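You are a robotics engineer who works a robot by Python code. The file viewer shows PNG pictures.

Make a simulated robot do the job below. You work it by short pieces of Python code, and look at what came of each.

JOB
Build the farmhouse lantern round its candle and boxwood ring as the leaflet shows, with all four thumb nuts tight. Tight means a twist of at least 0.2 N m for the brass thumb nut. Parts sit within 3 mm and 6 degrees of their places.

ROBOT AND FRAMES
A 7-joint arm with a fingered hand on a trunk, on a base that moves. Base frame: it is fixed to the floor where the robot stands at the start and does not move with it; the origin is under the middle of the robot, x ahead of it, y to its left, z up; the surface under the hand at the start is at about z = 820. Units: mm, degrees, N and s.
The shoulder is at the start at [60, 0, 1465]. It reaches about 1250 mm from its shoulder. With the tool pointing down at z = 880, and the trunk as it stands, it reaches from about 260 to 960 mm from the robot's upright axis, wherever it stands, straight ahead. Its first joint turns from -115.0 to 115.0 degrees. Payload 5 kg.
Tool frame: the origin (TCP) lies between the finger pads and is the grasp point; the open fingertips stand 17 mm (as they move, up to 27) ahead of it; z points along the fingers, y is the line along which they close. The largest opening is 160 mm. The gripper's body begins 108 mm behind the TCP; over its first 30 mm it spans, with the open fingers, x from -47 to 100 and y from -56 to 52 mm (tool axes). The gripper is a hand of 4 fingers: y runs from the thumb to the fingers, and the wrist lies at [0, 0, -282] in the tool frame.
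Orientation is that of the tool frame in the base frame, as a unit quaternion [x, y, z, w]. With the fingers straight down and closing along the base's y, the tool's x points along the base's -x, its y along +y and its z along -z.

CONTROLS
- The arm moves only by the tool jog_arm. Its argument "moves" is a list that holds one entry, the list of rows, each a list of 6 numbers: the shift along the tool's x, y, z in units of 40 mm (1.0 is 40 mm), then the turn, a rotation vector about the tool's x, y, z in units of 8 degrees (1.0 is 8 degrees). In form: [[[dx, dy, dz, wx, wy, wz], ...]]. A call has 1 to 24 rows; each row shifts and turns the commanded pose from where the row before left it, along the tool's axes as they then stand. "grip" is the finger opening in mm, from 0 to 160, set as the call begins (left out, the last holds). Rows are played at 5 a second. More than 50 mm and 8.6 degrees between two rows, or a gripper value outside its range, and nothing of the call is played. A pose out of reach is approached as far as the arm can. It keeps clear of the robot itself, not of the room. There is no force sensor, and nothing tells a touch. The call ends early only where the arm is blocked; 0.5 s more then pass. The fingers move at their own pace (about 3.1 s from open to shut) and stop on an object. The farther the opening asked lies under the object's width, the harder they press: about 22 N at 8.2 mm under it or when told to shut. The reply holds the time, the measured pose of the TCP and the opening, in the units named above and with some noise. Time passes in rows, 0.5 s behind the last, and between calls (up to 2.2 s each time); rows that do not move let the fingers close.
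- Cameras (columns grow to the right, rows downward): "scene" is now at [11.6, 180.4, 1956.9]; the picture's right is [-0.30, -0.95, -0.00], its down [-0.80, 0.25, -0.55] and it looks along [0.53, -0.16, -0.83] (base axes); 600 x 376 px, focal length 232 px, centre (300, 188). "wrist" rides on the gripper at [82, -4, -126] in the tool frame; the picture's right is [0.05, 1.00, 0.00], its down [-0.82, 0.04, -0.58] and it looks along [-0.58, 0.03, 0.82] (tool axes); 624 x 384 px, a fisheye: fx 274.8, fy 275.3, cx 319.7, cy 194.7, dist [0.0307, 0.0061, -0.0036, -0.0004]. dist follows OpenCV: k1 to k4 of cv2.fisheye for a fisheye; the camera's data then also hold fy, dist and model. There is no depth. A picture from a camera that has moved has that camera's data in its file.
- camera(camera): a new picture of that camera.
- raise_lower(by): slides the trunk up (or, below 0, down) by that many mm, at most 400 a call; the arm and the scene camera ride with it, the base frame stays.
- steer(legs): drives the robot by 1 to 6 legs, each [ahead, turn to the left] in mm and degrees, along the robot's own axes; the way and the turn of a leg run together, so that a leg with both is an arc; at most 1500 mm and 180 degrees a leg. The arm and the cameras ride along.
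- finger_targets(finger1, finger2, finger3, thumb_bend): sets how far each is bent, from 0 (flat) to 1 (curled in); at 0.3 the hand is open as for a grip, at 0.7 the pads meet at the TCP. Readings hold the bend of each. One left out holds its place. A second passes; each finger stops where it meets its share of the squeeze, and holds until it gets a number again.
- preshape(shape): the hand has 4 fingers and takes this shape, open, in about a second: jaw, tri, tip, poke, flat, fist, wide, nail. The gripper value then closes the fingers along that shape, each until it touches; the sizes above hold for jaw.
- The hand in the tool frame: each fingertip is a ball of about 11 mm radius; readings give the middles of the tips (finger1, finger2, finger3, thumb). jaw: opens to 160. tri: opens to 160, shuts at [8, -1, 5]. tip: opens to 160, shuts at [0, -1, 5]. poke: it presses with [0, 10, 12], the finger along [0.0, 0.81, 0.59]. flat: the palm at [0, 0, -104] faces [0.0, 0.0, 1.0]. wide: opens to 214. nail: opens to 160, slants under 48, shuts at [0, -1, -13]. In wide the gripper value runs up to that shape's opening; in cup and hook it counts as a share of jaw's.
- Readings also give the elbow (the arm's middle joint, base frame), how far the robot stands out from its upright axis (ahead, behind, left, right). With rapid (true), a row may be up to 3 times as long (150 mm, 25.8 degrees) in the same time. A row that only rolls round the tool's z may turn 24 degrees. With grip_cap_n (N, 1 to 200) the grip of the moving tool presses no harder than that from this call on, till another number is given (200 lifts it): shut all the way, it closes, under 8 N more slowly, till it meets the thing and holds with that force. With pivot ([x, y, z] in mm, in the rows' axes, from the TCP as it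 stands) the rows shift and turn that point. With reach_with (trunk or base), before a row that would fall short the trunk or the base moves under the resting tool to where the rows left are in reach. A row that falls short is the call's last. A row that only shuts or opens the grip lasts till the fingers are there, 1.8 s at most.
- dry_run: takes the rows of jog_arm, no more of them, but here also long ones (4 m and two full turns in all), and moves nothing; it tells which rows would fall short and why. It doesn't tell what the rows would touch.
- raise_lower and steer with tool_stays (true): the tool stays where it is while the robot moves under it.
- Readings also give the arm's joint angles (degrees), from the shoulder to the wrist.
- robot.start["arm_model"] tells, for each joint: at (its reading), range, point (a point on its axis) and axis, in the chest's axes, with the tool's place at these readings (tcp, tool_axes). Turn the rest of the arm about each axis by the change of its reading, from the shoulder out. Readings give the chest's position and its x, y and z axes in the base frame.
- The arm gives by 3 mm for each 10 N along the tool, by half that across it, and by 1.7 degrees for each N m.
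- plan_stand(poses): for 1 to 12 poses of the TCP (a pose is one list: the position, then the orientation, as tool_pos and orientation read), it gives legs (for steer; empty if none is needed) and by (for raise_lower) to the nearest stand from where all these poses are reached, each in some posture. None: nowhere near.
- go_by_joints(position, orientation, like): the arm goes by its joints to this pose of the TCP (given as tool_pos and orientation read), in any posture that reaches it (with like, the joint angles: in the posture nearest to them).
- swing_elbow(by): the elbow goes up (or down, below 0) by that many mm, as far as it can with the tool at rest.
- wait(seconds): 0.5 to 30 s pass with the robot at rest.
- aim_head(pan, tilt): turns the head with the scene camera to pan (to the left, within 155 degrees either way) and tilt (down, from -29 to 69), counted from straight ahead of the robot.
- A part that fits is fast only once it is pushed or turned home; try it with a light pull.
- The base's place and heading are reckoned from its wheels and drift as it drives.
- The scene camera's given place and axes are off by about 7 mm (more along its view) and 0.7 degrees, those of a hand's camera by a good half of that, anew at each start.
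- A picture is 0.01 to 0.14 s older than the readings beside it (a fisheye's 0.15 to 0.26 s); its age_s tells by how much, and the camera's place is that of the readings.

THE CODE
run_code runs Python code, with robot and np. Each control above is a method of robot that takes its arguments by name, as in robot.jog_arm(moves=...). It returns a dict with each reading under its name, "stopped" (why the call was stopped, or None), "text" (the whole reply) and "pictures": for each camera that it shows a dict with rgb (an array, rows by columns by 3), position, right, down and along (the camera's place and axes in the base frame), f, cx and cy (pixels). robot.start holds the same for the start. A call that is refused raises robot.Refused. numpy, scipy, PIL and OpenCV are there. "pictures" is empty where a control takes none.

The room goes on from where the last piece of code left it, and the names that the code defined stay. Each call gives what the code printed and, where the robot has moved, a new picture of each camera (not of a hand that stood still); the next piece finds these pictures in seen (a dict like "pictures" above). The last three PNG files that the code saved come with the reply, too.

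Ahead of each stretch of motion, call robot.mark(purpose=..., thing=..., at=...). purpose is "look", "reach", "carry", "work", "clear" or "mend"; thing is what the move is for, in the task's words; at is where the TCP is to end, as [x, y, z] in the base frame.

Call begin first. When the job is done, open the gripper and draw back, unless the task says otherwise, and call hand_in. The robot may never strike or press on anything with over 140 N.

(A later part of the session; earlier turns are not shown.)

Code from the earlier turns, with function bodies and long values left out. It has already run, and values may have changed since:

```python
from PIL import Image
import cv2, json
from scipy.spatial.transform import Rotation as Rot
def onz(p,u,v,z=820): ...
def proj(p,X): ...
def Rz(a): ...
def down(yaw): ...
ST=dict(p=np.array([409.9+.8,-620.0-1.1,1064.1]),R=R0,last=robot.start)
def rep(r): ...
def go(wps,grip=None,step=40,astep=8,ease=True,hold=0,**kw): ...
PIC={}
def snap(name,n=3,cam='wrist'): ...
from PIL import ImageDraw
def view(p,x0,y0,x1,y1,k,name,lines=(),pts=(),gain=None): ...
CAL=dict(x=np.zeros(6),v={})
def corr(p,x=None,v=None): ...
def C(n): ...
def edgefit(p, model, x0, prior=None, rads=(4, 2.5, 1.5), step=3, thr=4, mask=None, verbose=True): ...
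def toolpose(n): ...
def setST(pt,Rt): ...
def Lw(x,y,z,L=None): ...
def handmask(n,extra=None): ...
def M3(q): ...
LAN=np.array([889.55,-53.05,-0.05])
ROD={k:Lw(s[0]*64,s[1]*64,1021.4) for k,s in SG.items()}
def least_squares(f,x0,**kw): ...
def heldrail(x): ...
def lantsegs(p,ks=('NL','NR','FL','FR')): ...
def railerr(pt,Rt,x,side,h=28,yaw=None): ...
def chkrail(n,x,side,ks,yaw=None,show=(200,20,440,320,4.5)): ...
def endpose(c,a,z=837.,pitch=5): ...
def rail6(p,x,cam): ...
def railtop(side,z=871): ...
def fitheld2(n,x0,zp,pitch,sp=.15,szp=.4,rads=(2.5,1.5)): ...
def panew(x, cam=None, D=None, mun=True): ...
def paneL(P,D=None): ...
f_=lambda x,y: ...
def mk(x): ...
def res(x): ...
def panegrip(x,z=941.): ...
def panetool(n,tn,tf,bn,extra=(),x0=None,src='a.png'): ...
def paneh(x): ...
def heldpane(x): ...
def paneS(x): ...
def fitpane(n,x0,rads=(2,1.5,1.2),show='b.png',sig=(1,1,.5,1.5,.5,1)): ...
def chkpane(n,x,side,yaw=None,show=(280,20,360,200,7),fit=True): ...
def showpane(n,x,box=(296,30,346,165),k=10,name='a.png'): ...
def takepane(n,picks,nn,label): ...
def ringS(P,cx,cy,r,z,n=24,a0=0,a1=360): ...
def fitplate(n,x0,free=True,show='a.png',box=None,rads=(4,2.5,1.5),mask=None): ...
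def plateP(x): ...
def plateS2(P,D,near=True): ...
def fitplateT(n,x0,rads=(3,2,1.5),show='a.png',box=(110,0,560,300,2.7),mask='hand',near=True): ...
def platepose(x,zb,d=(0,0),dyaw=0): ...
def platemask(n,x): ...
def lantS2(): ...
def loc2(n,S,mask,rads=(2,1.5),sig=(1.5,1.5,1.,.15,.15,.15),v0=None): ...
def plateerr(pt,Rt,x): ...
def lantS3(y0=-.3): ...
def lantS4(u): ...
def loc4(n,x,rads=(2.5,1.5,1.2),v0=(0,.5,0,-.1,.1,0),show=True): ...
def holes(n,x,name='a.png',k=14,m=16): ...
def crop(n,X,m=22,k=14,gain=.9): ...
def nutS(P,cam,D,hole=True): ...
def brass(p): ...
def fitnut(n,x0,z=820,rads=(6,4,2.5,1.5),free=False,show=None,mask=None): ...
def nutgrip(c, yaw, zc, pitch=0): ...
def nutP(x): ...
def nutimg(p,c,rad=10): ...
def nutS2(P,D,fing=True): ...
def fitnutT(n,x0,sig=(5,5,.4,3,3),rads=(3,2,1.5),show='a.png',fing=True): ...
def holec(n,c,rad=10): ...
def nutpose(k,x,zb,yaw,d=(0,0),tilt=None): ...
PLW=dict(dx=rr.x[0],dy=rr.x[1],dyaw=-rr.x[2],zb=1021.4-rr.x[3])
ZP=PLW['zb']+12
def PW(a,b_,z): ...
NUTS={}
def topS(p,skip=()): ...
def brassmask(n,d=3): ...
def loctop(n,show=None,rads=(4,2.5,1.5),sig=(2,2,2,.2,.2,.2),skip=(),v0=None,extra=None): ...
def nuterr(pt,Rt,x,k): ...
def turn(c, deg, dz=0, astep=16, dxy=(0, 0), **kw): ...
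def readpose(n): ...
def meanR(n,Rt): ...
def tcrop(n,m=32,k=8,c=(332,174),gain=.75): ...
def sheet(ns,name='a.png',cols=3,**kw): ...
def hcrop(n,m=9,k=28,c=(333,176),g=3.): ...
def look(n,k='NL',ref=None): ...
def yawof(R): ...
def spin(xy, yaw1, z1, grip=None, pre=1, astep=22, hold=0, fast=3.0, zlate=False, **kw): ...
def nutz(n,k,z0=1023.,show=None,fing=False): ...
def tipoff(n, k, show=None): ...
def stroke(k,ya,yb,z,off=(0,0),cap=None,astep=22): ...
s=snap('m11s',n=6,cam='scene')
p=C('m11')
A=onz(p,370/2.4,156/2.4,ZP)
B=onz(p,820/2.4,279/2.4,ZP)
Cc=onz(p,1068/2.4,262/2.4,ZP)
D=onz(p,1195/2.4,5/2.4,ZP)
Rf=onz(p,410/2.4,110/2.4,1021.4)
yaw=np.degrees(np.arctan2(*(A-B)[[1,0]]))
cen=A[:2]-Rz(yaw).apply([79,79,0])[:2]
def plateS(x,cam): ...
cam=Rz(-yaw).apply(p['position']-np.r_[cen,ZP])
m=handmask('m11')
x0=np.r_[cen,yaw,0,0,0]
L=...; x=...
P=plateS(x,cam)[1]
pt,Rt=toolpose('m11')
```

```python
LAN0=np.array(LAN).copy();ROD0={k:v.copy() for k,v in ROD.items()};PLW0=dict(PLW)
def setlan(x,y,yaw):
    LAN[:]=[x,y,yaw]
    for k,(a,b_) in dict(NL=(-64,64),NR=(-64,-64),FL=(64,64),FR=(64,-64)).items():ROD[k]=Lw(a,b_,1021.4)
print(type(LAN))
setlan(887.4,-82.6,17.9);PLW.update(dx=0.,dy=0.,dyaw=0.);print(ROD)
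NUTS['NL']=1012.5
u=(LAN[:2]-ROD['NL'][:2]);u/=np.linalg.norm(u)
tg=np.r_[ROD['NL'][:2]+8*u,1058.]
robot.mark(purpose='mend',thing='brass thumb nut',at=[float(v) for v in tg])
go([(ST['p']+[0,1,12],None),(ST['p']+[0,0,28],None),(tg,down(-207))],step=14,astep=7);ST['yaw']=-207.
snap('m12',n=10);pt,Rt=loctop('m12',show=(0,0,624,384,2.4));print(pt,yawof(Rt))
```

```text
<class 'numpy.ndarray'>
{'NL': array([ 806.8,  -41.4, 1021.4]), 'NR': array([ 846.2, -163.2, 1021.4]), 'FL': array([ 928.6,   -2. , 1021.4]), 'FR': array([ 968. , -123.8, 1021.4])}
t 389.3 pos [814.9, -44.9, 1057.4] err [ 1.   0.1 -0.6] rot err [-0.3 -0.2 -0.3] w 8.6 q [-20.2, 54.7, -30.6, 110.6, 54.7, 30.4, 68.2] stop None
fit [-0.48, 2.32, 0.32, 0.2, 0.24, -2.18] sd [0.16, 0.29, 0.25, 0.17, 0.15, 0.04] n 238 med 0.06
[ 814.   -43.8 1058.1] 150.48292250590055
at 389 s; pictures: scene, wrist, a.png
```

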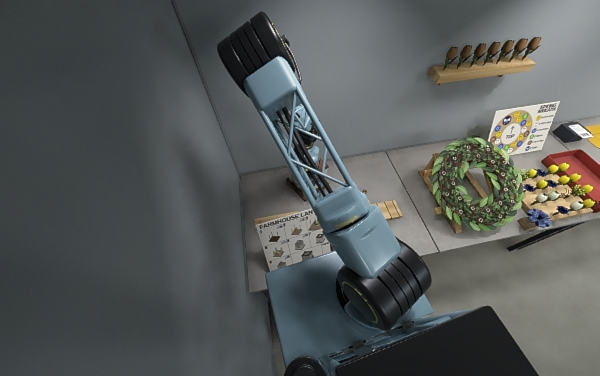

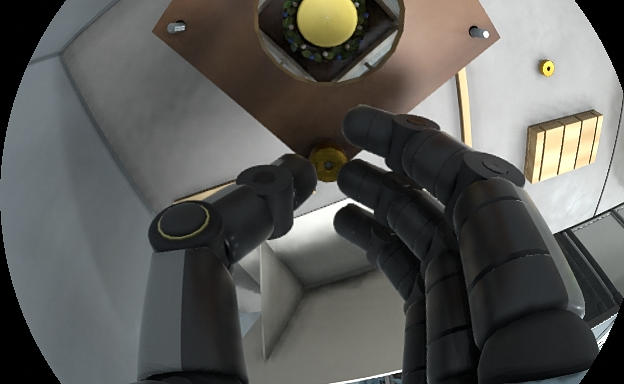

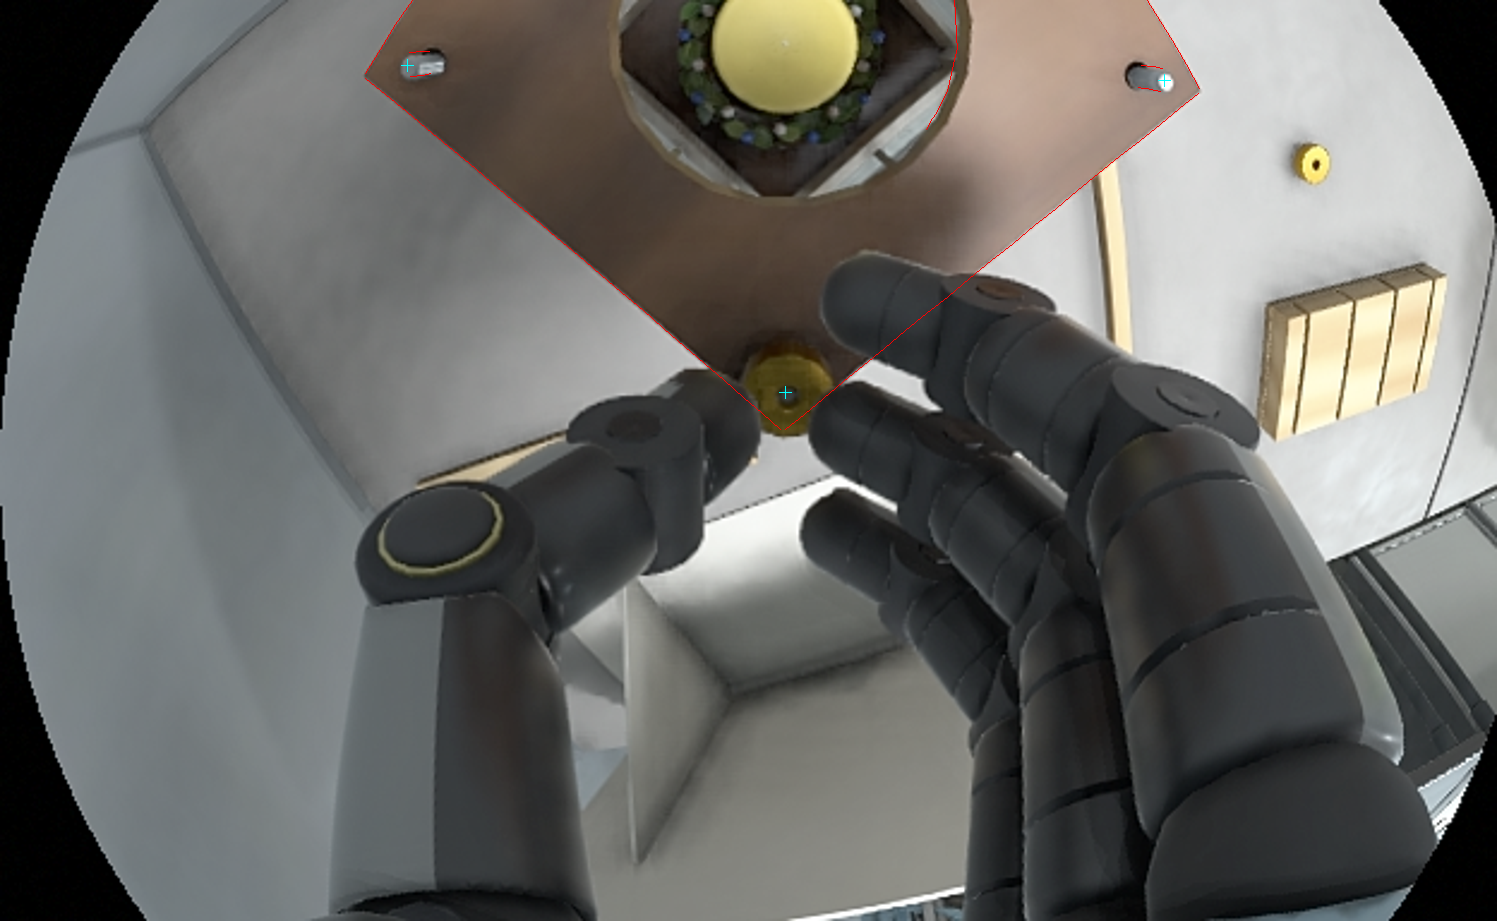

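```python
def relan(n,show=None,rads=(5,3,1.5),tilt=.05,x0=None):
    # lantern pose in the base frame, taking the camera pose from the readings
    CAL['v'].pop(n,None);p=C(n);x0=np.r_[LAN,0,0,0] if x0 is None else np.r_[x0,0,0,0];cam=Rz(-x0[2]).apply(p['position']-np.r_[x0[:2],ZP]);m=handmask(n);mm=np.zeros((384,624),np.uint8)
    for k,z in NUTS.items():
        u,v=proj(p,np.r_[ROD[k][:2],z+5])[0];d=np.linalg.norm(p['position']-ROD[k]);cv2.circle(mm,(int(u),int(v)),int(275*17/d)+3,1,-1)
    x,L=edgefit(p,lambda x:plateS(x,cam)[0],x0,rads=rads,step=1.5,thr=5,mask=m|(mm>0),prior=lambda x:(x-x0)/np.array([20,20,20,3,tilt,tilt]))
    P=plateS(x,cam)[1]
    if show:view(p,0,0,624,384,2.4,show,gain=.75,lines=L,pts=[P(a,b,25.8) for a in(-64,64) for b in(-64,64)])
    return x
x=relan('m12',tilt=3,x0=[887.4,-84,20]);x=relan('m12',x0=[887.4,-84,20])
for n in('m9','m10','m11','m12'):
    p=corr(PIC[n]);print(n,[proj(p,np.r_[c,830])[0].round(1).tolist() for c in([731.5,-375],[613.5,-228.5],[554,-241])])
view(PIC['m12'],520,40,580,100,10,'b.png')
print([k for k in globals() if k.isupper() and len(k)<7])
```

```text
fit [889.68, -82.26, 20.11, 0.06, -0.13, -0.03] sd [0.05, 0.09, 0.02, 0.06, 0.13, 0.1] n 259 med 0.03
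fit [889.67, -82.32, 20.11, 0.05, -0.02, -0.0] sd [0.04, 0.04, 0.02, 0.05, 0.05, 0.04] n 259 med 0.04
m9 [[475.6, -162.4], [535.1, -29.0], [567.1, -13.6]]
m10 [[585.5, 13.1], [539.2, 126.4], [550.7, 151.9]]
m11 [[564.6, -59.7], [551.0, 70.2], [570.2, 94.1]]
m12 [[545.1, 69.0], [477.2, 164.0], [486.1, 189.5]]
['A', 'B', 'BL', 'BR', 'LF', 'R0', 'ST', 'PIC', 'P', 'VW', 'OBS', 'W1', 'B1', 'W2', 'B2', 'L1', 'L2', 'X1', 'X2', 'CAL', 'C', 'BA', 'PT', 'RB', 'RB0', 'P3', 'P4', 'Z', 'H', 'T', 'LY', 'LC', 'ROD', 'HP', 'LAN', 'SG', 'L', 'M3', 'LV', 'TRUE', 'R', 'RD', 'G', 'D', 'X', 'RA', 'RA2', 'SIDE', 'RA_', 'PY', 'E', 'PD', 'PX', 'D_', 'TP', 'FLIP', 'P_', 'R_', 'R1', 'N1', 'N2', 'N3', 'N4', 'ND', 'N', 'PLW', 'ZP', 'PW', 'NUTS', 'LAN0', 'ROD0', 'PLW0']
at 389 s; pictures: b.png
```

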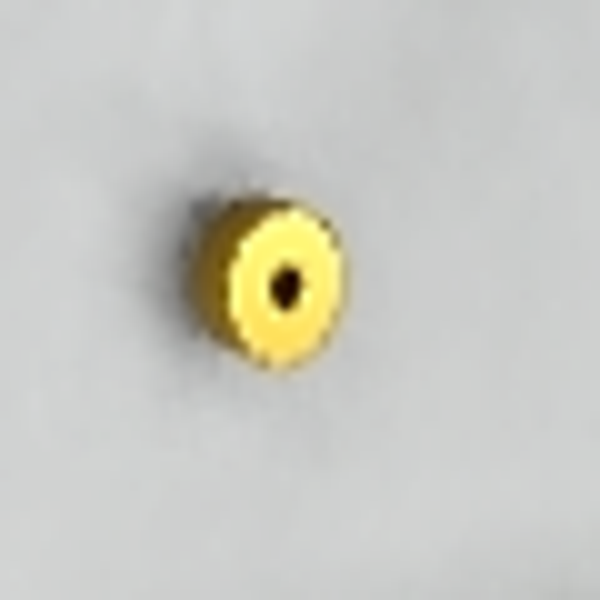

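```python
for n,uv in(('m10',(175,230)),('m11',(210,352)),('m12',(145,130))):
    p=corr(PIC[n]);print(n,onz(p,uv[0]/2.4-.3,uv[1]/2.4-.3,820))
for n,uv in(('m10',(1303,303)),('m11',(1327,184))):print(n,onz(corr(PIC[n]),uv[0]/2.4-.3,uv[1]/2.4-.3,830))
setlan(*x[:3]);print(LAN,ROD)
pt,Rt=loctop('m12');print(pt,yawof(Rt))
for k in ['RB','RB0','LC','HP','LV','RD','PD','TP','M3','SG']:print(k,str(globals()[k])[:300])
view(PIC['m12'],250,0,410,100,9,'a.png',gain=.6);view(PIC['m10'],270,0,450,100,8,'b.png',gain=.6);view(PIC['m8'],130,0,310,130,7,'c.png',gain=.6)
```

```text
m10 [1079.3  285.2  820. ]
m11 [1092.2  285.4  820. ]
m12 [1076.9  287.9  820. ]
m10 [ 610.4 -235.   830. ]
m11 [ 603.8 -226.   830. ]
[889.7 -82.3  20.1] {'NL': array([ 807.6,  -44.2, 1021.4]), 'NR': array([ 851.6, -164.4, 1021.4]), 'FL': array([ 927.8,   -0.2, 1021.4]), 'FR': array([ 971.8, -120.4, 1021.4])}
fit [0.18, -0.31, 0.3, 0.19, 0.17, 0.01] sd [0.11, 0.19, 0.15, 0.11, 0.1, 0.02] n 264 med 0.04
[ 814.7  -46.4 1058.1] 152.6714304456535
RB Rotation.from_matrix(array([[ 0. , -1. , -0. ],
                            [-1. , -0. ,  0.1],
                            [-0.1,  0. , -1. ]]))
RB0 [[-31.9 -19.1   0.3]
 [-42.4  -8.1  -0.2]
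 [-36.4   5.8   0.4]
 [-37.5  21.2  -0.2]
 [-24.1  28.1   0.2]
 [-15.   40.5   0.1]
 [ -0.5  36.9   0.3]
 [ 14.5  41.1  -0.2]
 [ 23.5  28.5   0.4]
 [ 37.2  22.2  -0.2]
 [ 36.3   6.6   0.5]
 [ 42.7  -6.8  -0.6]
 [ 32.2 -18.3   0.1]
 [ 28.1 -32.6  -0.5]
 [ 12.
LC [890.1 -53.5]
HP {'R': Rotation.from_matrix(array([[ 1., -0., -0.],
                            [ 0.,  1., -0.],
                            [ 0.,  0.,  1.]])), 'b': array([ -0.2,  -2.4, 128.5]), 'x': array([  0.4,   4.1, -21.3,   2.5,  -0.2,   0.8])}
LV ['c4', 'r7', 'o1', 'c8', 'c1', 'c2', 'c5', 'r1', 'r2', 'p1', 'p7', 'p8', 'p9', 'p10', 'p11', 'p13', 'q2', 'q3', 'q4', 'q5', 'q6', 'q7', 'q8', 'u2', 'u3', 'ua1', 'ua2', 'ua4', 'u5']
RD {'L': 52.1, 't': 6, 'h': 26, 'tl': 4.3, 'tt': 1.5}
PD {'W': 56.5, 'H': 120.5, 't': 1.5, 'zb': 825.0}
TP {'s': 79.0, 't': 12.0, 'R': 43.7, 'r': 3.9, 'p': 64.0}
M3 <function M3 at 0x7fdd8d814400>
SG {'NL': (-1, 1), 'NR': (-1, -1), 'FL': (1, 1), 'FR': (1, -1)}
at 389 s; pictures: a.png, b.png, c.png
```

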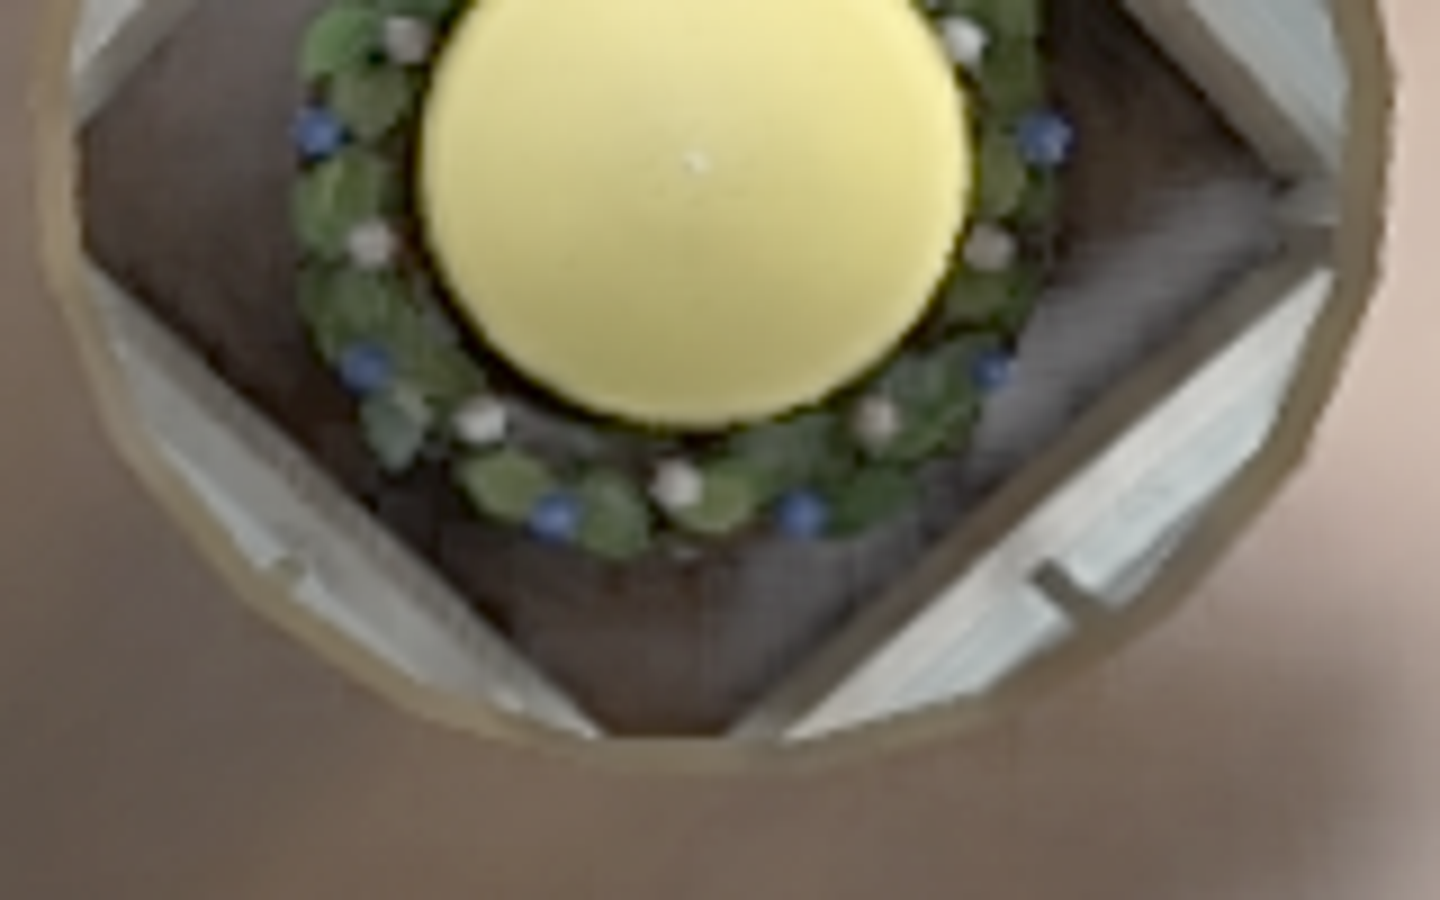

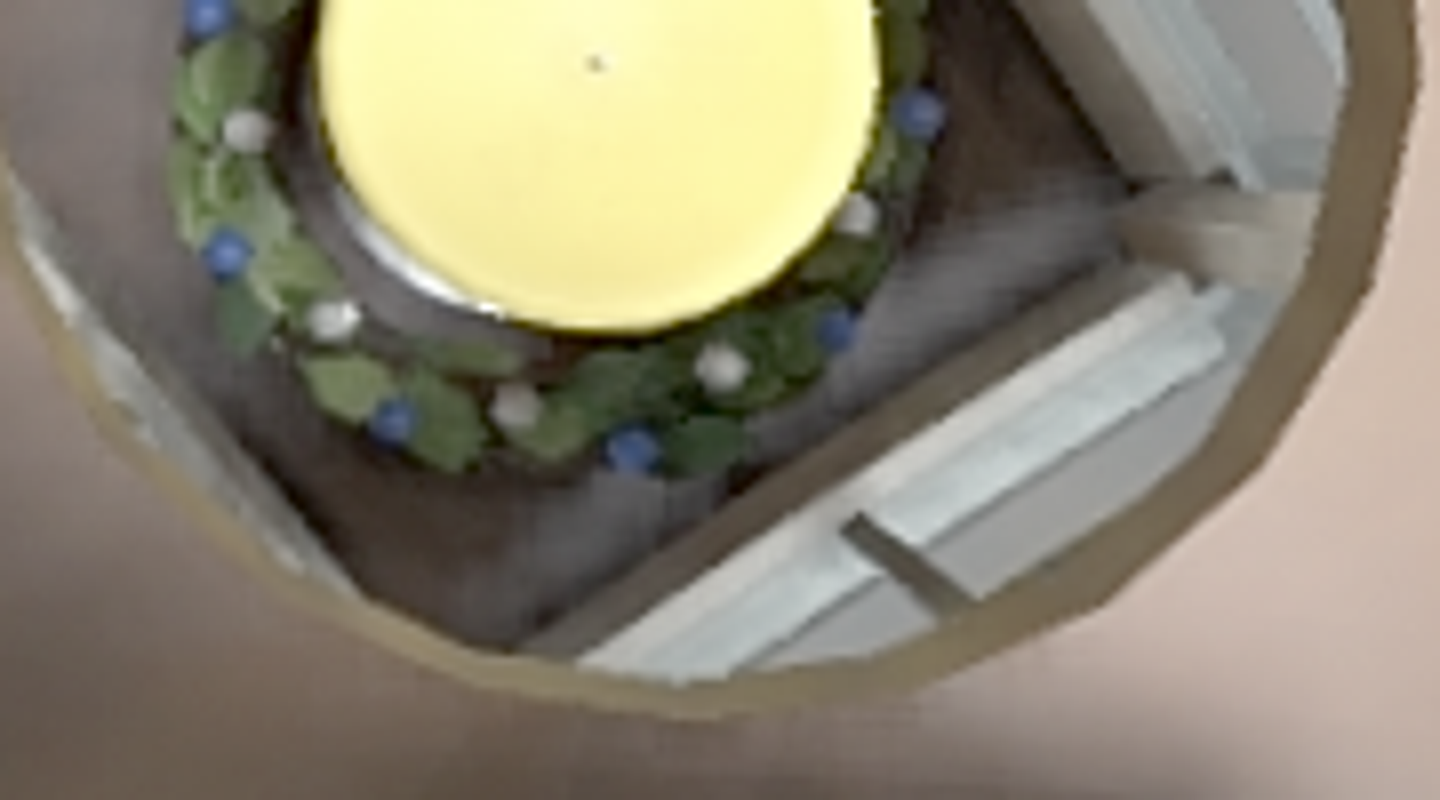

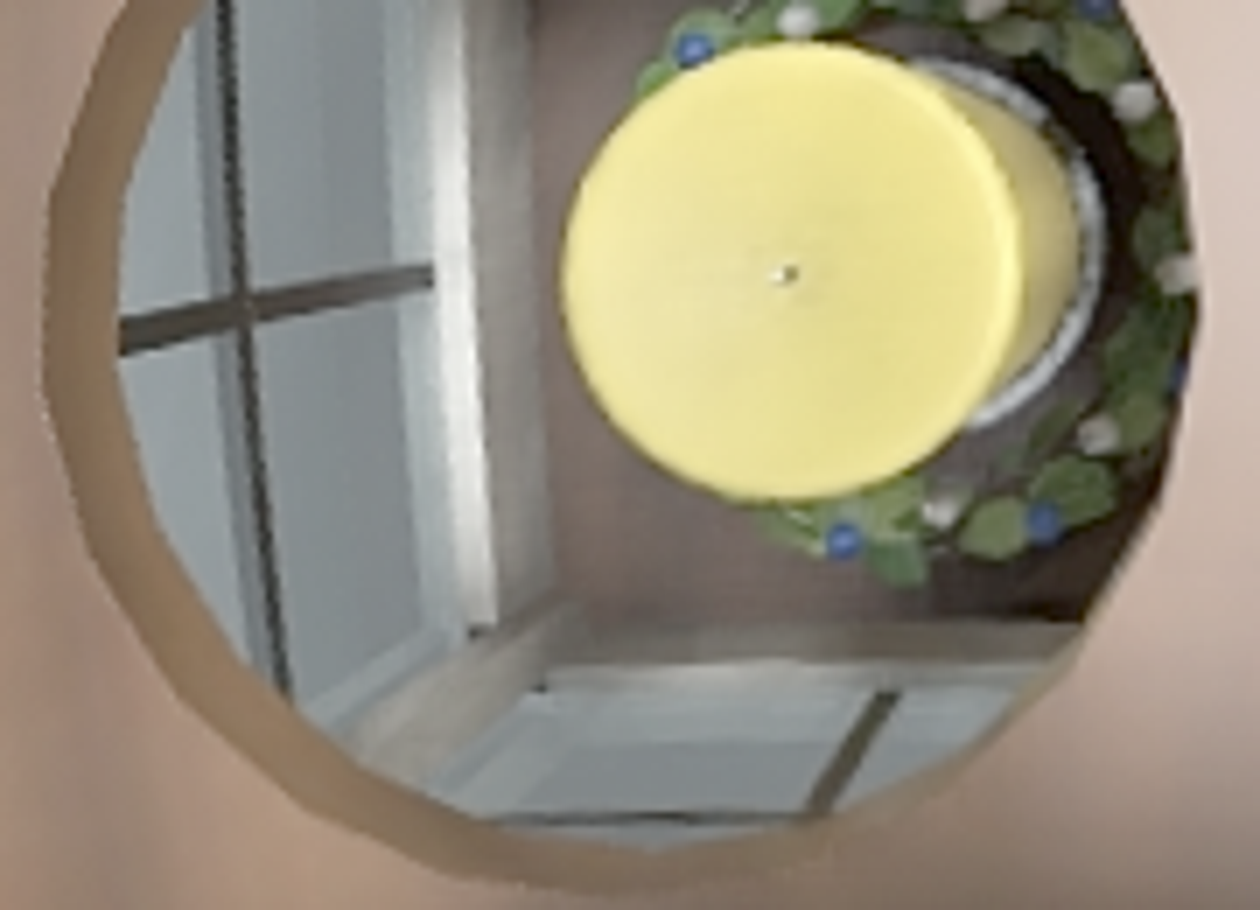

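```python
def inlan(X,L):return Rz(-L[2]).apply(np.r_[X[:2]-L[:2],0])[:2]
b12=[(318,130),(365,368),(553,516),(800,513),(990,370),(1047,140)];b10=[(208,12),(227,252),(393,422),(632,450),(835,328),(920,113)]
w12=(694/9+250-.45,162/9-.45);w10=(596/8+270-.45,63/8-.45);w8=(786/7+130-.45,274/7-.45)
for z in(905,915,925,935):print('wick',z,inlan(onz(C('m8'),*w8,z),LAN0),inlan(onz(C('m10'),*w10,z),LAN0),inlan(onz(C('m12'),*w12,z),LAN))
for z in(843,850):
    A=np.array([inlan(onz(C('m12'),u/9+250-.45,v/9-.45,z),LAN) for u,v in b12]);B=np.array([inlan(onz(C('m10'),u/8+270-.45,v/8-.45,z),LAN0) for u,v in b10])
    for Q in(B,A):
        r=least_squares(lambda c:np.linalg.norm(Q-c[:2],axis=1)-c[2],[0,0,43]);print(z,r.x.round(2))
    print((A-B).mean(0))
```

```text
wick 905 [6.7 1.1] [-0.5 -4.1] [-1.1 -1.2]
wick 915 [4.4 0.7] [-0.4 -2.9] [-1.  -0.8]
wick 925 [2.1 0.3] [-0.3 -1.8] [-1.  -0.4]
wick 935 [-0.1 -0.1] [-0.2 -0.7] [-0.9 -0.1]
843 [-3.5 -3.6 46.2]
843 [-2.4 -0.2 46.2]
[1.1 3.5]
850 [-3.3 -3.  45.1]
850 [-2.4 -0.1 45.2]
[1.  3.1]
at 389 s; pictures: none, as the robot has not moved
```

```python
p=C('m12');U=lambda u,v:(u/9+250-.45,v/9-.45)
for z in (832,):
    for uv in[(200,350),(500,635),(1000,480),(760,705),(1135,10),(1280,180),(85,115),(190,10)]:print(uv,inlan(onz(p,*U(*uv),z),LAN).round(1))
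def sq(x,z=832):
    S=[]
    for ax in(0,1):
        for sg in(-1,1):
            f=(lambda t:Lw(x[0]+sg*x[2],x[1]+t,z)) if ax==0 else (lambda t:Lw(x[0]+t,x[1]+sg*x[2],z))
            S+=[(f(t),f(t+12)) for t in np.arange(-48,47,12)]
    return S
mm=np.ones((384,624),np.uint8);cv2.fillPoly(mm,[np.round(proj(p,[PW(41*np.cos(a),41*np.sin(a),0) for a in np.radians(np.arange(0,360,10))])).astype(np.int32)],0)
q=dict(p);q['rgb']=255*(p['rgb']/255.)**.6
xs,L=edgefit(q,sq,[0,0,60],rads=(3,2,1.5),step=1,thr=3,mask=mm>0)
bw=[(405,40),(370,245),(482,420),(678,485),(877,417),(990,247),(962,42)]
for z in(855,860,865):
    Ab=np.array([inlan(onz(p,*U(u,v),z),LAN) for u,v in b12]);Aw=np.array([inlan(onz(p,*U(u,v),z),LAN) for u,v in bw])
    r=least_squares(lambda c:np.r_[np.linalg.norm(Ab-c[:2],axis=1)-c[2],np.linalg.norm(Aw-c[:2],axis=1)-c[3]],[0,0,43,37]);print(z,r.x.round(2),np.abs(r.fun).max())
view(p,250,0,410,100,9,'a.png',gain=.6,lines=L)
```

```text
(200, 350) [27.  59.2]
(500, 635) [-29.4  59.8]
(1000, 480) [-60.5  -3.9]
(760, 705) [-61.4  41.4]
(1135, 10) [-24.9 -60.3]
(1280, 180) [-54.4 -60. ]
(85, 115) [60.1 46. ]
(190, 10) [59.4 26.6]
fit [-1.25, -0.11, 60.33] sd [0.1, 0.08, 0.08] n 148 med 0.1
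855 [-2.4  0.1 44.5 38.1] 0.4274365440039176
860 [-2.3  0.2 43.8 37.6] 0.4207997915408157
865 [-2.3  0.3 43.1 37. ] 0.4141629742931414
at 389 s; pictures: a.png
```

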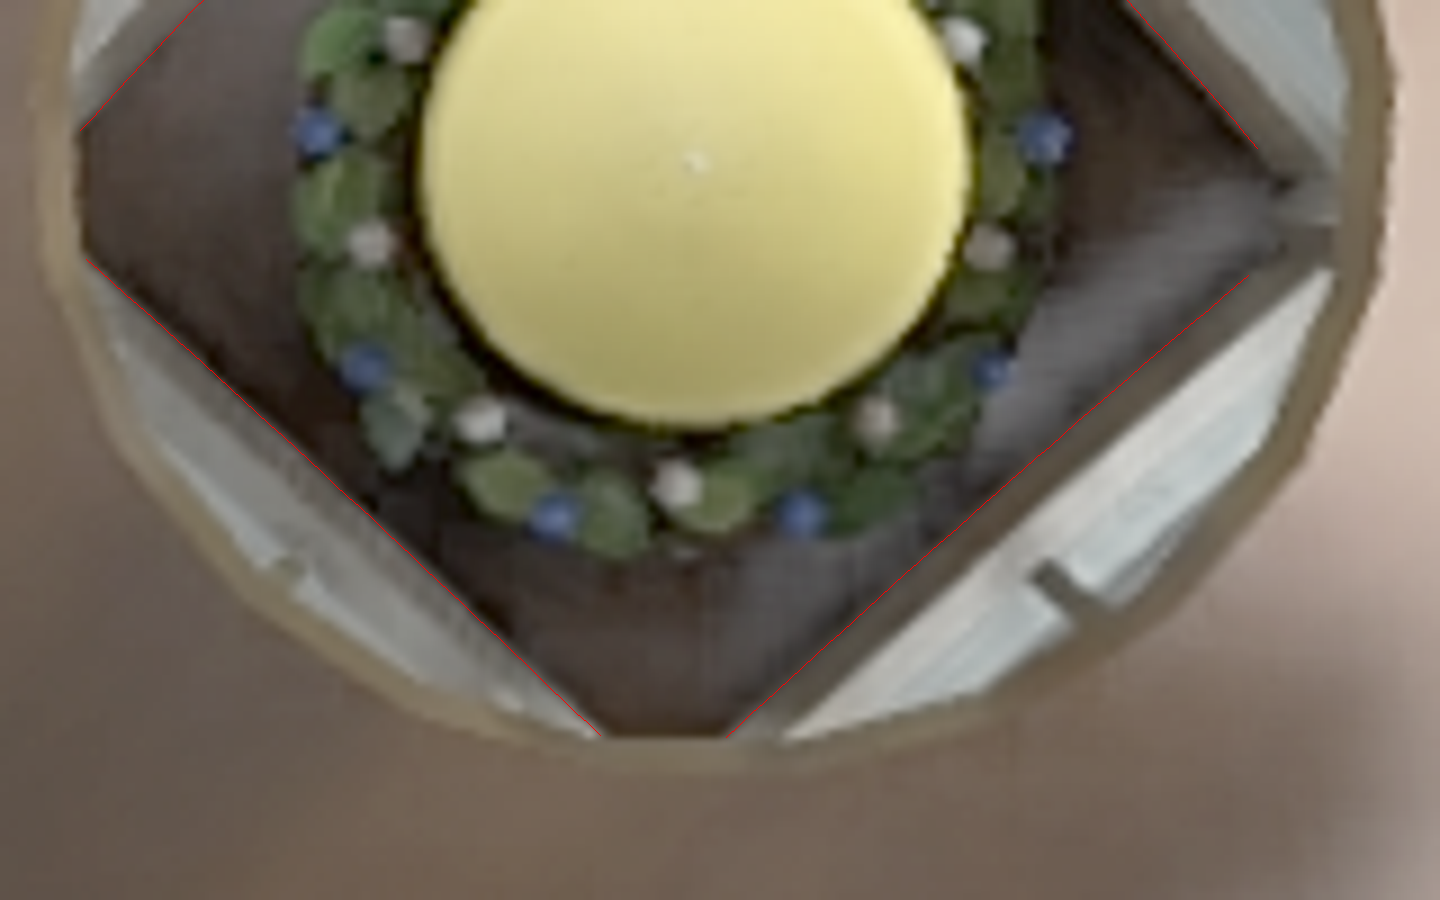

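```python
tipoff('m12','NL');nutz('m12','NL',fing=True,show='b.png')
THUMB=np.array([-.1,-31.,3.5])   # thumb ball's middle at grip 36
def thumbpose(k,yaw,az,rho,ztop,dz=0.):
    # az: where the thumb stands on the rim, as a world azimuth
    R=down(yaw);c=np.r_[ROD[k][:2]+rho*np.array([np.cos(np.radians(az)),np.sin(np.radians(az))]),ztop+12.8+dz]
    return c-R.apply(THUMB),R
def az0(yaw):
    a=down(yaw).apply([-.5,-.87,0]);return np.degrees(np.arctan2(a[1],a[0]))
setST(pt,ST['R'])
YS=-160.;tg,R=thumbpose('NL',YS,az0(YS),15,1022.5,4)
robot.mark(purpose='reach',thing='brass thumb nut',at=[float(v) for v in tg])
go([(np.r_[tg[:2],1052],R),(tg,R)],grip=36,step=10,astep=8,grip_cap_n=200);ST['yaw']=YS
pt,Rt=look('m13');print(ST['last']['fingertips'],ST['last']['elbow'])
tipoff('m13','NL');nutz('m13','NL',fing=True,show='a.png')
```

```text
tip-hole px [-0.4 -0.2] hole rows (np.float64(12.25), np.float64(19.875)) tip rows (np.float64(13.375), np.float64(18.25))
  nut top z 1024.18 (gap to plate 6.56) side 0.58 R 12.24
t 391.4 pos [807.4, -63.1, 1041.1] err [ 0.6  0.6 -1.7] rot err [-0.2  0.1 -0.2] w 34.4 q [-9.5, 52.8, -19.0, 110.9, 40.7, 23.1, 29.5] stop None
fit [-1.7, -2.58, 0.96, -0.07, -0.07, 0.04] sd [0.15, 0.17, 0.26, 0.14, 0.15, 0.08] n 109 med 0.12
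m13 [803.27, -65.74, 1042.28] lean [0.2 0.3] yaw -159.96 rod tip in tool [11.53, -18.82, 20.74] cmd-act [3.53, 2.08, 0.52]
[[29.6, 27.5, 6.2], [0.3, 28.0, 6.7], [-30.2, 28.7, 5.8], [-0.3, -30.7, 4.8]] [632.3, 53.4, 1735.5]
  tip-hole px [ 0.2 -0.9] hole rows (np.float64(13.875), np.float64(24.0)) tip rows (np.float64(15.5), np.float64(20.25))
  nut top z 1027.45 (gap to plate 9.84) side -0.27 R 11.76
at 391 s; pictures: scene, wrist, b.png, a.png
```

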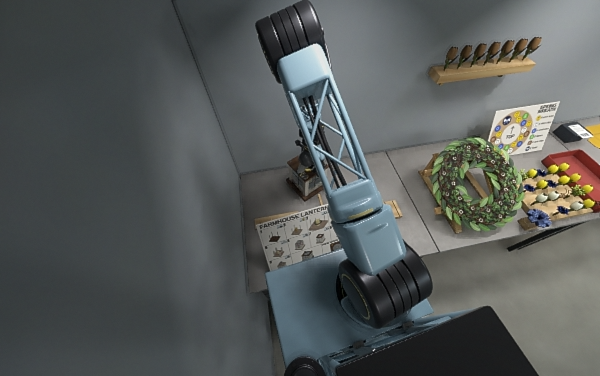

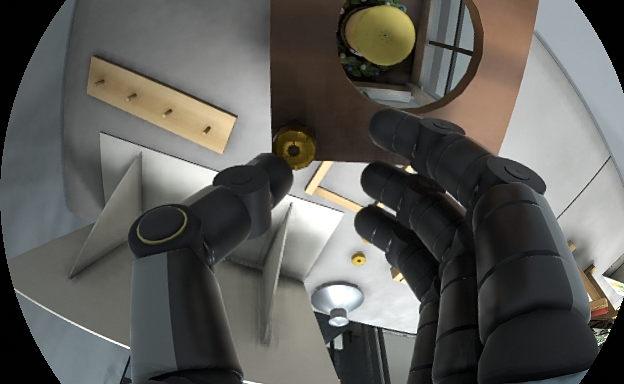

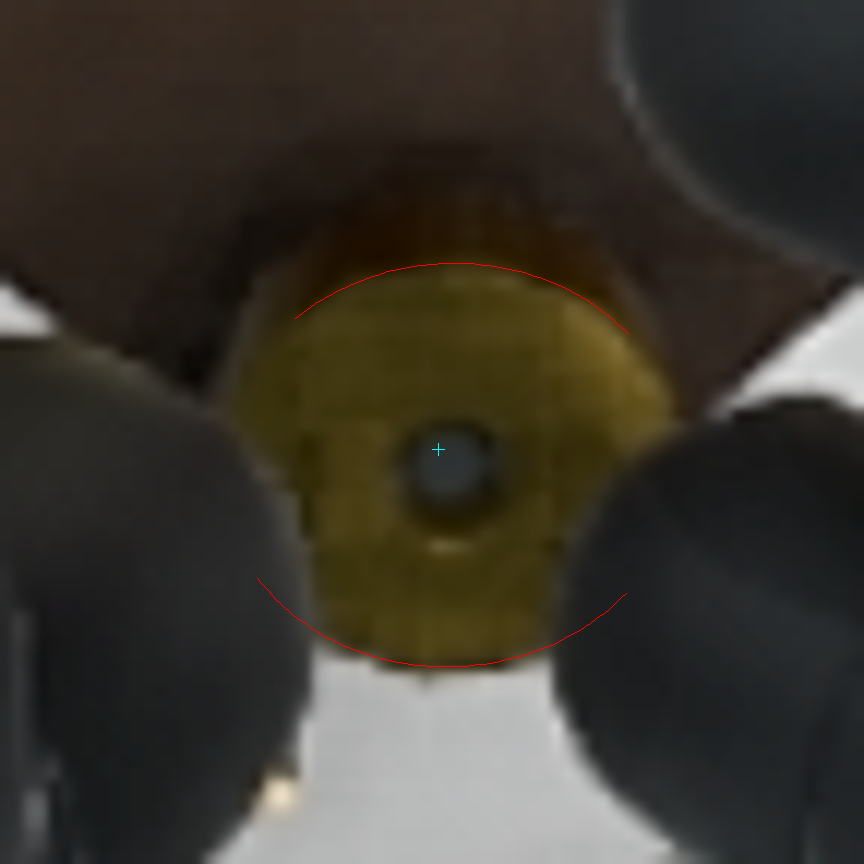

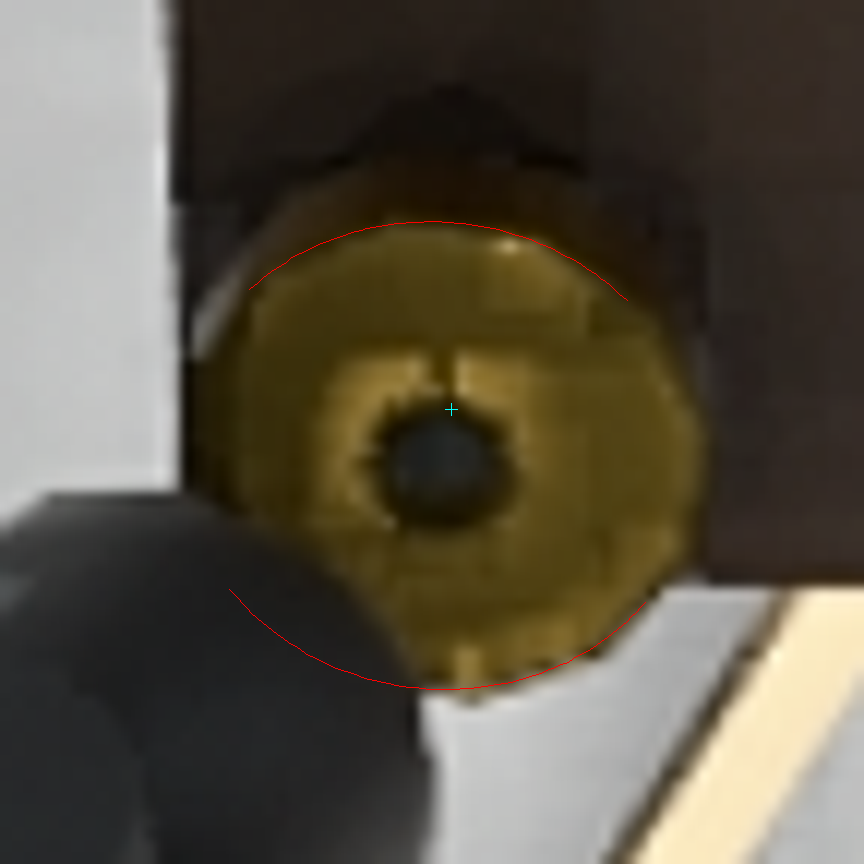

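```python
pt,Rt=loctop('m13',rads=(7,5,3,1.5),show=(0,0,624,384,2.4));print(pt,yawof(Rt),Rt.inv().apply(ROD['NL']-pt))
m=handmask('m13');Image.fromarray((PIC['m13']['rgb']*(1-.0*m[...,None])+80*m[...,None]*np.array([1,0,0])).clip(0,255).astype(np.uint8)).resize((1248,768)).save('b.png')
```

```text
fit [0.4, -1.58, 1.77, -0.49, -0.18, 0.02] sd [0.13, 0.18, 0.24, 0.13, 0.1, 0.07] n 239 med 0.08
[ 805.4  -64.8 1043.1] -159.97736813139858 [  9.2 -18.8  21.4]
at 391 s; pictures: a.png, b.png
```

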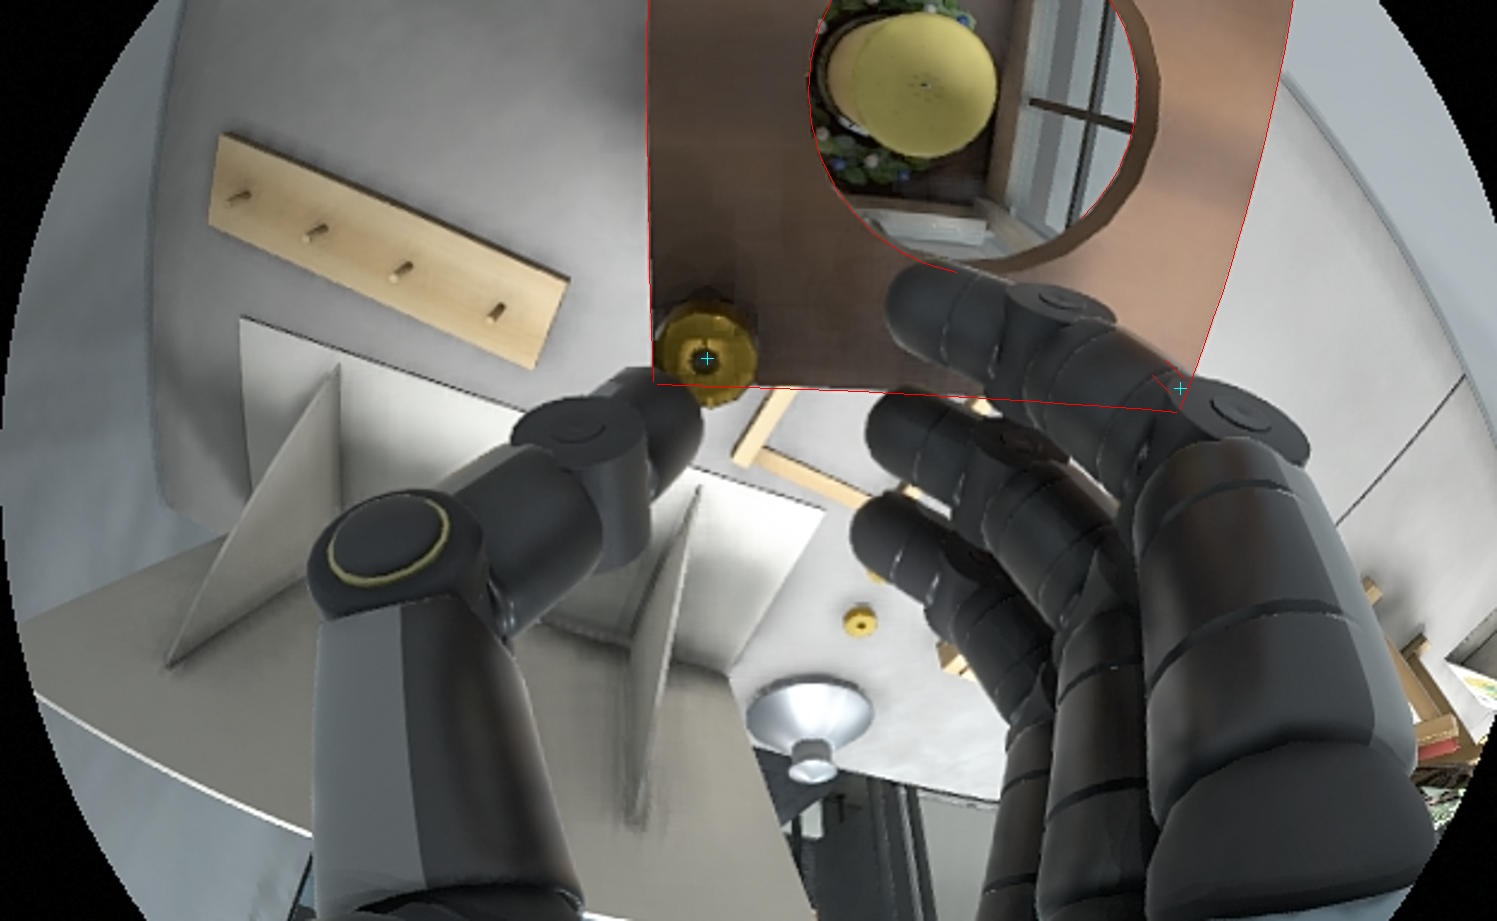

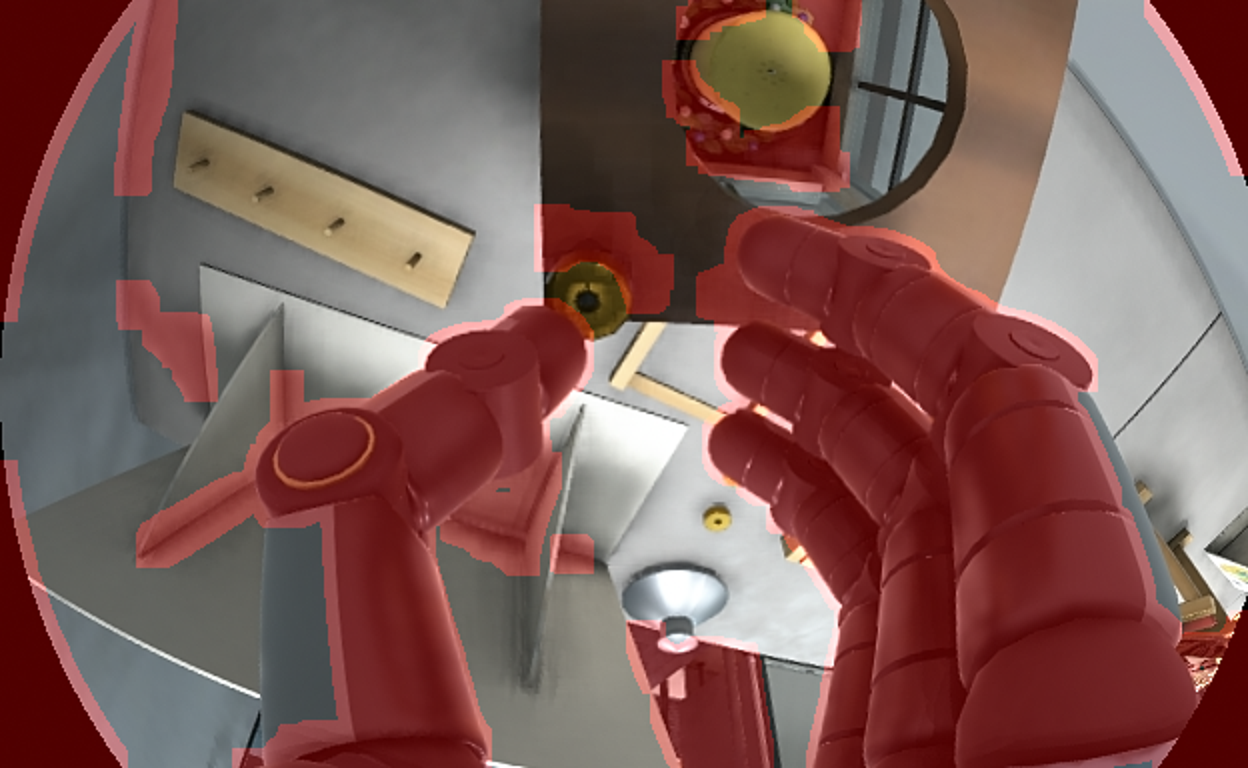

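```python
def loctop(n,show=None,rads=(7,5,3,1.5),sig=(2,2,2,.2,.2,.2),skip=(),v0=None,held=False):
    p=corr(PIC[n]);S=topS(p,skip);m=handmask(n);mm=np.zeros((384,624),np.uint8)
    if held:cv2.circle(mm,(332,172),28,1,-1);m=m|(mm>0)
    for k,z in NUTS.items():
        u,v=proj(p,np.r_[ROD[k][:2],z+5])[0];d=np.linalg.norm(p['position']-ROD[k]);mm[:]=0;cv2.circle(mm,(int(u),int(v)),int(275*15/d)+3,1,-1);m=m|(mm>0)
    out=loc2(n,S,m,rads=rads,sig=sig,v0=v0)
    if show:view(C(n),*show,'a.png',lines=S,gain=.8,pts=[ROD[k] for k in ROD])
    return out
def orbit(cxy,rho,a0,turns,z0,z1,n=16,lead=2,**kw):
    # TCP runs clockwise on a circle about cxy (commanded frame), with the hand's attitude fixed
    N=int(round(n*turns));P=[];p0=ST['p'].copy()
    pos=lambda a,z:np.r_[cxy+rho*np.array([np.cos(np.radians(a)),np.sin(np.radians(a))]),z]
    for i in range(lead):P.append(p0+(pos(a0,z0)-p0)*(i+1)/lead)
    for i in range(N):f=(i+1)/N;P.append(pos(a0-360*turns*f,z0+(z1-z0)*f))
    rows=[];p=p0
    for q in P:rows.append([float(v) for v in np.r_[ST['R'].inv().apply(q-p)/40,0,0,0]]);p=q
    for i in range(0,len(rows),24):
        r=robot.jog_arm(moves=[rows[i:i+24]],**kw);ST['p']=P[min(i+24,len(rows))-1].copy()
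        if r['stopped']:print('STOPPED',r['text']);break
    rep(r);print('  tips',r['fingertips']);return r
def nutcrop(n,k,m=30,K=9,gain=.6):
    p=C(n);u,v=np.round(proj(p,ROD[k])[0]).astype(int);a=p['rgb'][max(v-m,0):v+m,u-m:u+m];a=(255*(a/255.)**gain).astype(np.uint8)
    im=Image.fromarray(a).resize((2*m*K,2*m*K),Image.BICUBIC);ImageDraw.Draw(im).text((5,5),n,fill=(255,0,0));return np.array(im)
def nsheet(ns,k,name='a.png',**kw):Image.fromarray(np.hstack([nutcrop(n,k,**kw) for n in ns])).save(name)
pt,Rt=loctop('m13');off=(ST['p']-pt);print(pt,off)
OC=ROD['NL'][:2]-ST['R'].apply(THUMB)[:2]+off[:2]*.8
z0=ST['p'][2]-5.8
robot.mark(purpose='work',thing='brass thumb nut',at=[float(v) for v in np.r_[ST['p'][:2],z0-1]])
orbit(OC,16.3,az0(YS),1,z0,z0-1.)
pt,Rt=look('m14');tipoff('m14','NL');nsheet(['m13','m14'],'NL')
```

```text
fit [0.25, -2.13, 2.42, -0.11, -0.07, 0.1] sd [0.13, 0.13, 0.17, 0.09, 0.09, 0.07] n 260 med 0.09
[ 805.2  -65.3 1043.7] [ 1.6  1.6 -0.9]
t 395.5 pos [806.0, -65.6, 1039.5] err [-1.1 -4.1  3.5] rot err [ 0.1  0.2 -0.2] w 37.1 q [-9.5, 53.1, -19.2, 110.7, 41.7, 23.3, 28.5] stop None
  tips [[29.6, 27.5, 6.2], [0.3, 28.0, 6.7], [-30.2, 28.7, 5.8], [-0.2, -30.3, 3.1]]
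fit [0.46, -4.29, -7.68, 0.04, 0.06, -0.01] sd [0.21, 0.23, 0.67, 0.14, 0.15, 0.13] n 27 med 0.63
m14 [806.55, -69.1, 1033.37] lean [ 0.3 -0.3] yaw -160.05 rod tip in tool [9.49, -22.95, 12.09] cmd-act [0.51, 7.58, 2.63]
  tip-hole px [2.2 0.2] hole rows (np.float64(15.0), np.float64(24.375)) tip rows (np.float64(17.25), np.float64(24.375))
at 396 s; pictures: scene, wrist, a.png
```

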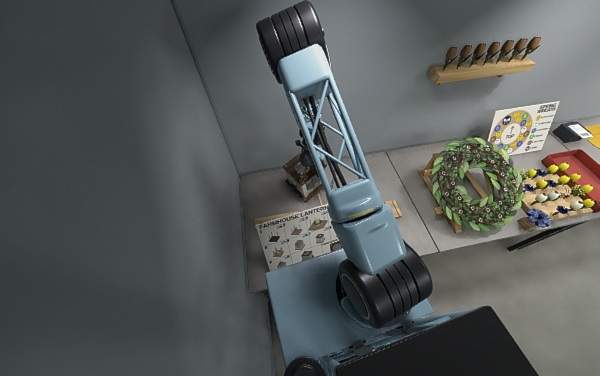

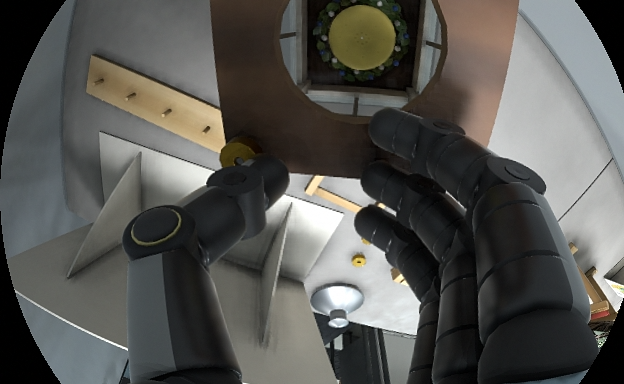

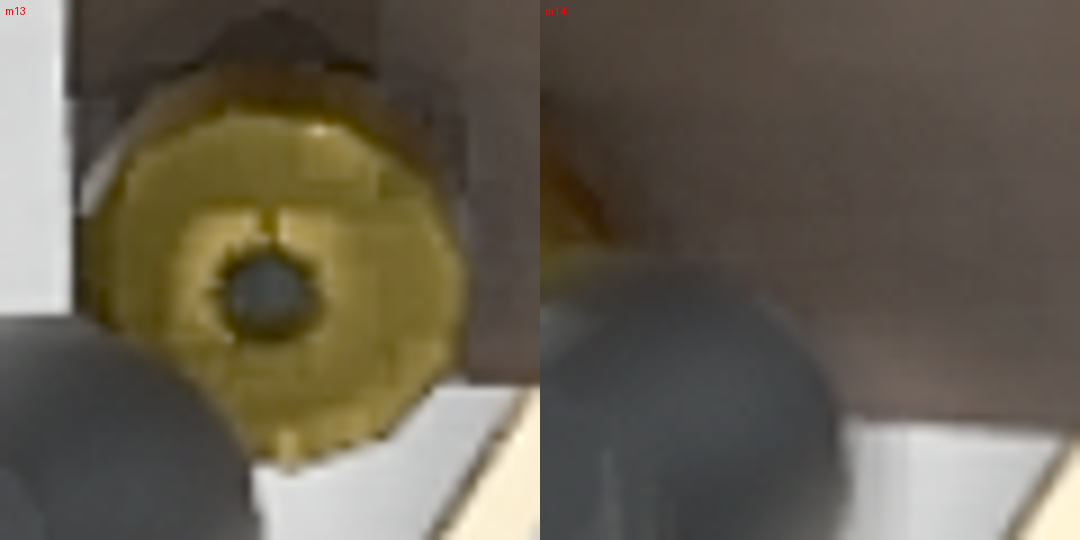

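```python
CAL['v'].pop('m14',None);snap('m14',n=10);p=C('m14')
view(p,0,0,624,384,2.4,'a.png',gain=.65)
s=snap('m14s',n=6,cam='scene');view(s,250,120,380,230,9,'b.png',gain=.7)
print(ST['last']['text'])
```

```text
clock: 395.5
tool_pos: [806.0, -65.6, 1039.5]
orientation: [0.985, 0.172, -0.002, -0.001]
gripper_width: 37.1
shape: jaw
bend: [0.61, 0.61, 0.61, 0.6]
fingertips: [[29.6, 27.5, 6.2], [0.3, 28.0, 6.7], [-30.2, 28.7, 5.8], [-0.2, -30.3, 3.1]]
joint angles: [-9.5, 53.1, -19.2, 110.7, 41.7, 23.3, 28.5]
elbow: [630.0, 54.3, 1730.2]
joints allow a turn about the tool's z of: [160.0, -290.0]
trunk travel left (down, up): [-821.0, 169.0]
robot x, y, heading: [149.9, -2.5, -0.1]
stands out: [758.0, 310.0, 350.0, 350.0]
chest position: [149.9, 0.0, 1466.1]
chest axes: [[1.0, -0.0007, 0.0006], [0.0007, 1.0, 0.0005], [-0.0006, -0.0005, 1.0]]
head pan, tilt: [-17.3, 56.6]
at 396 s; pictures: a.png, b.png
```

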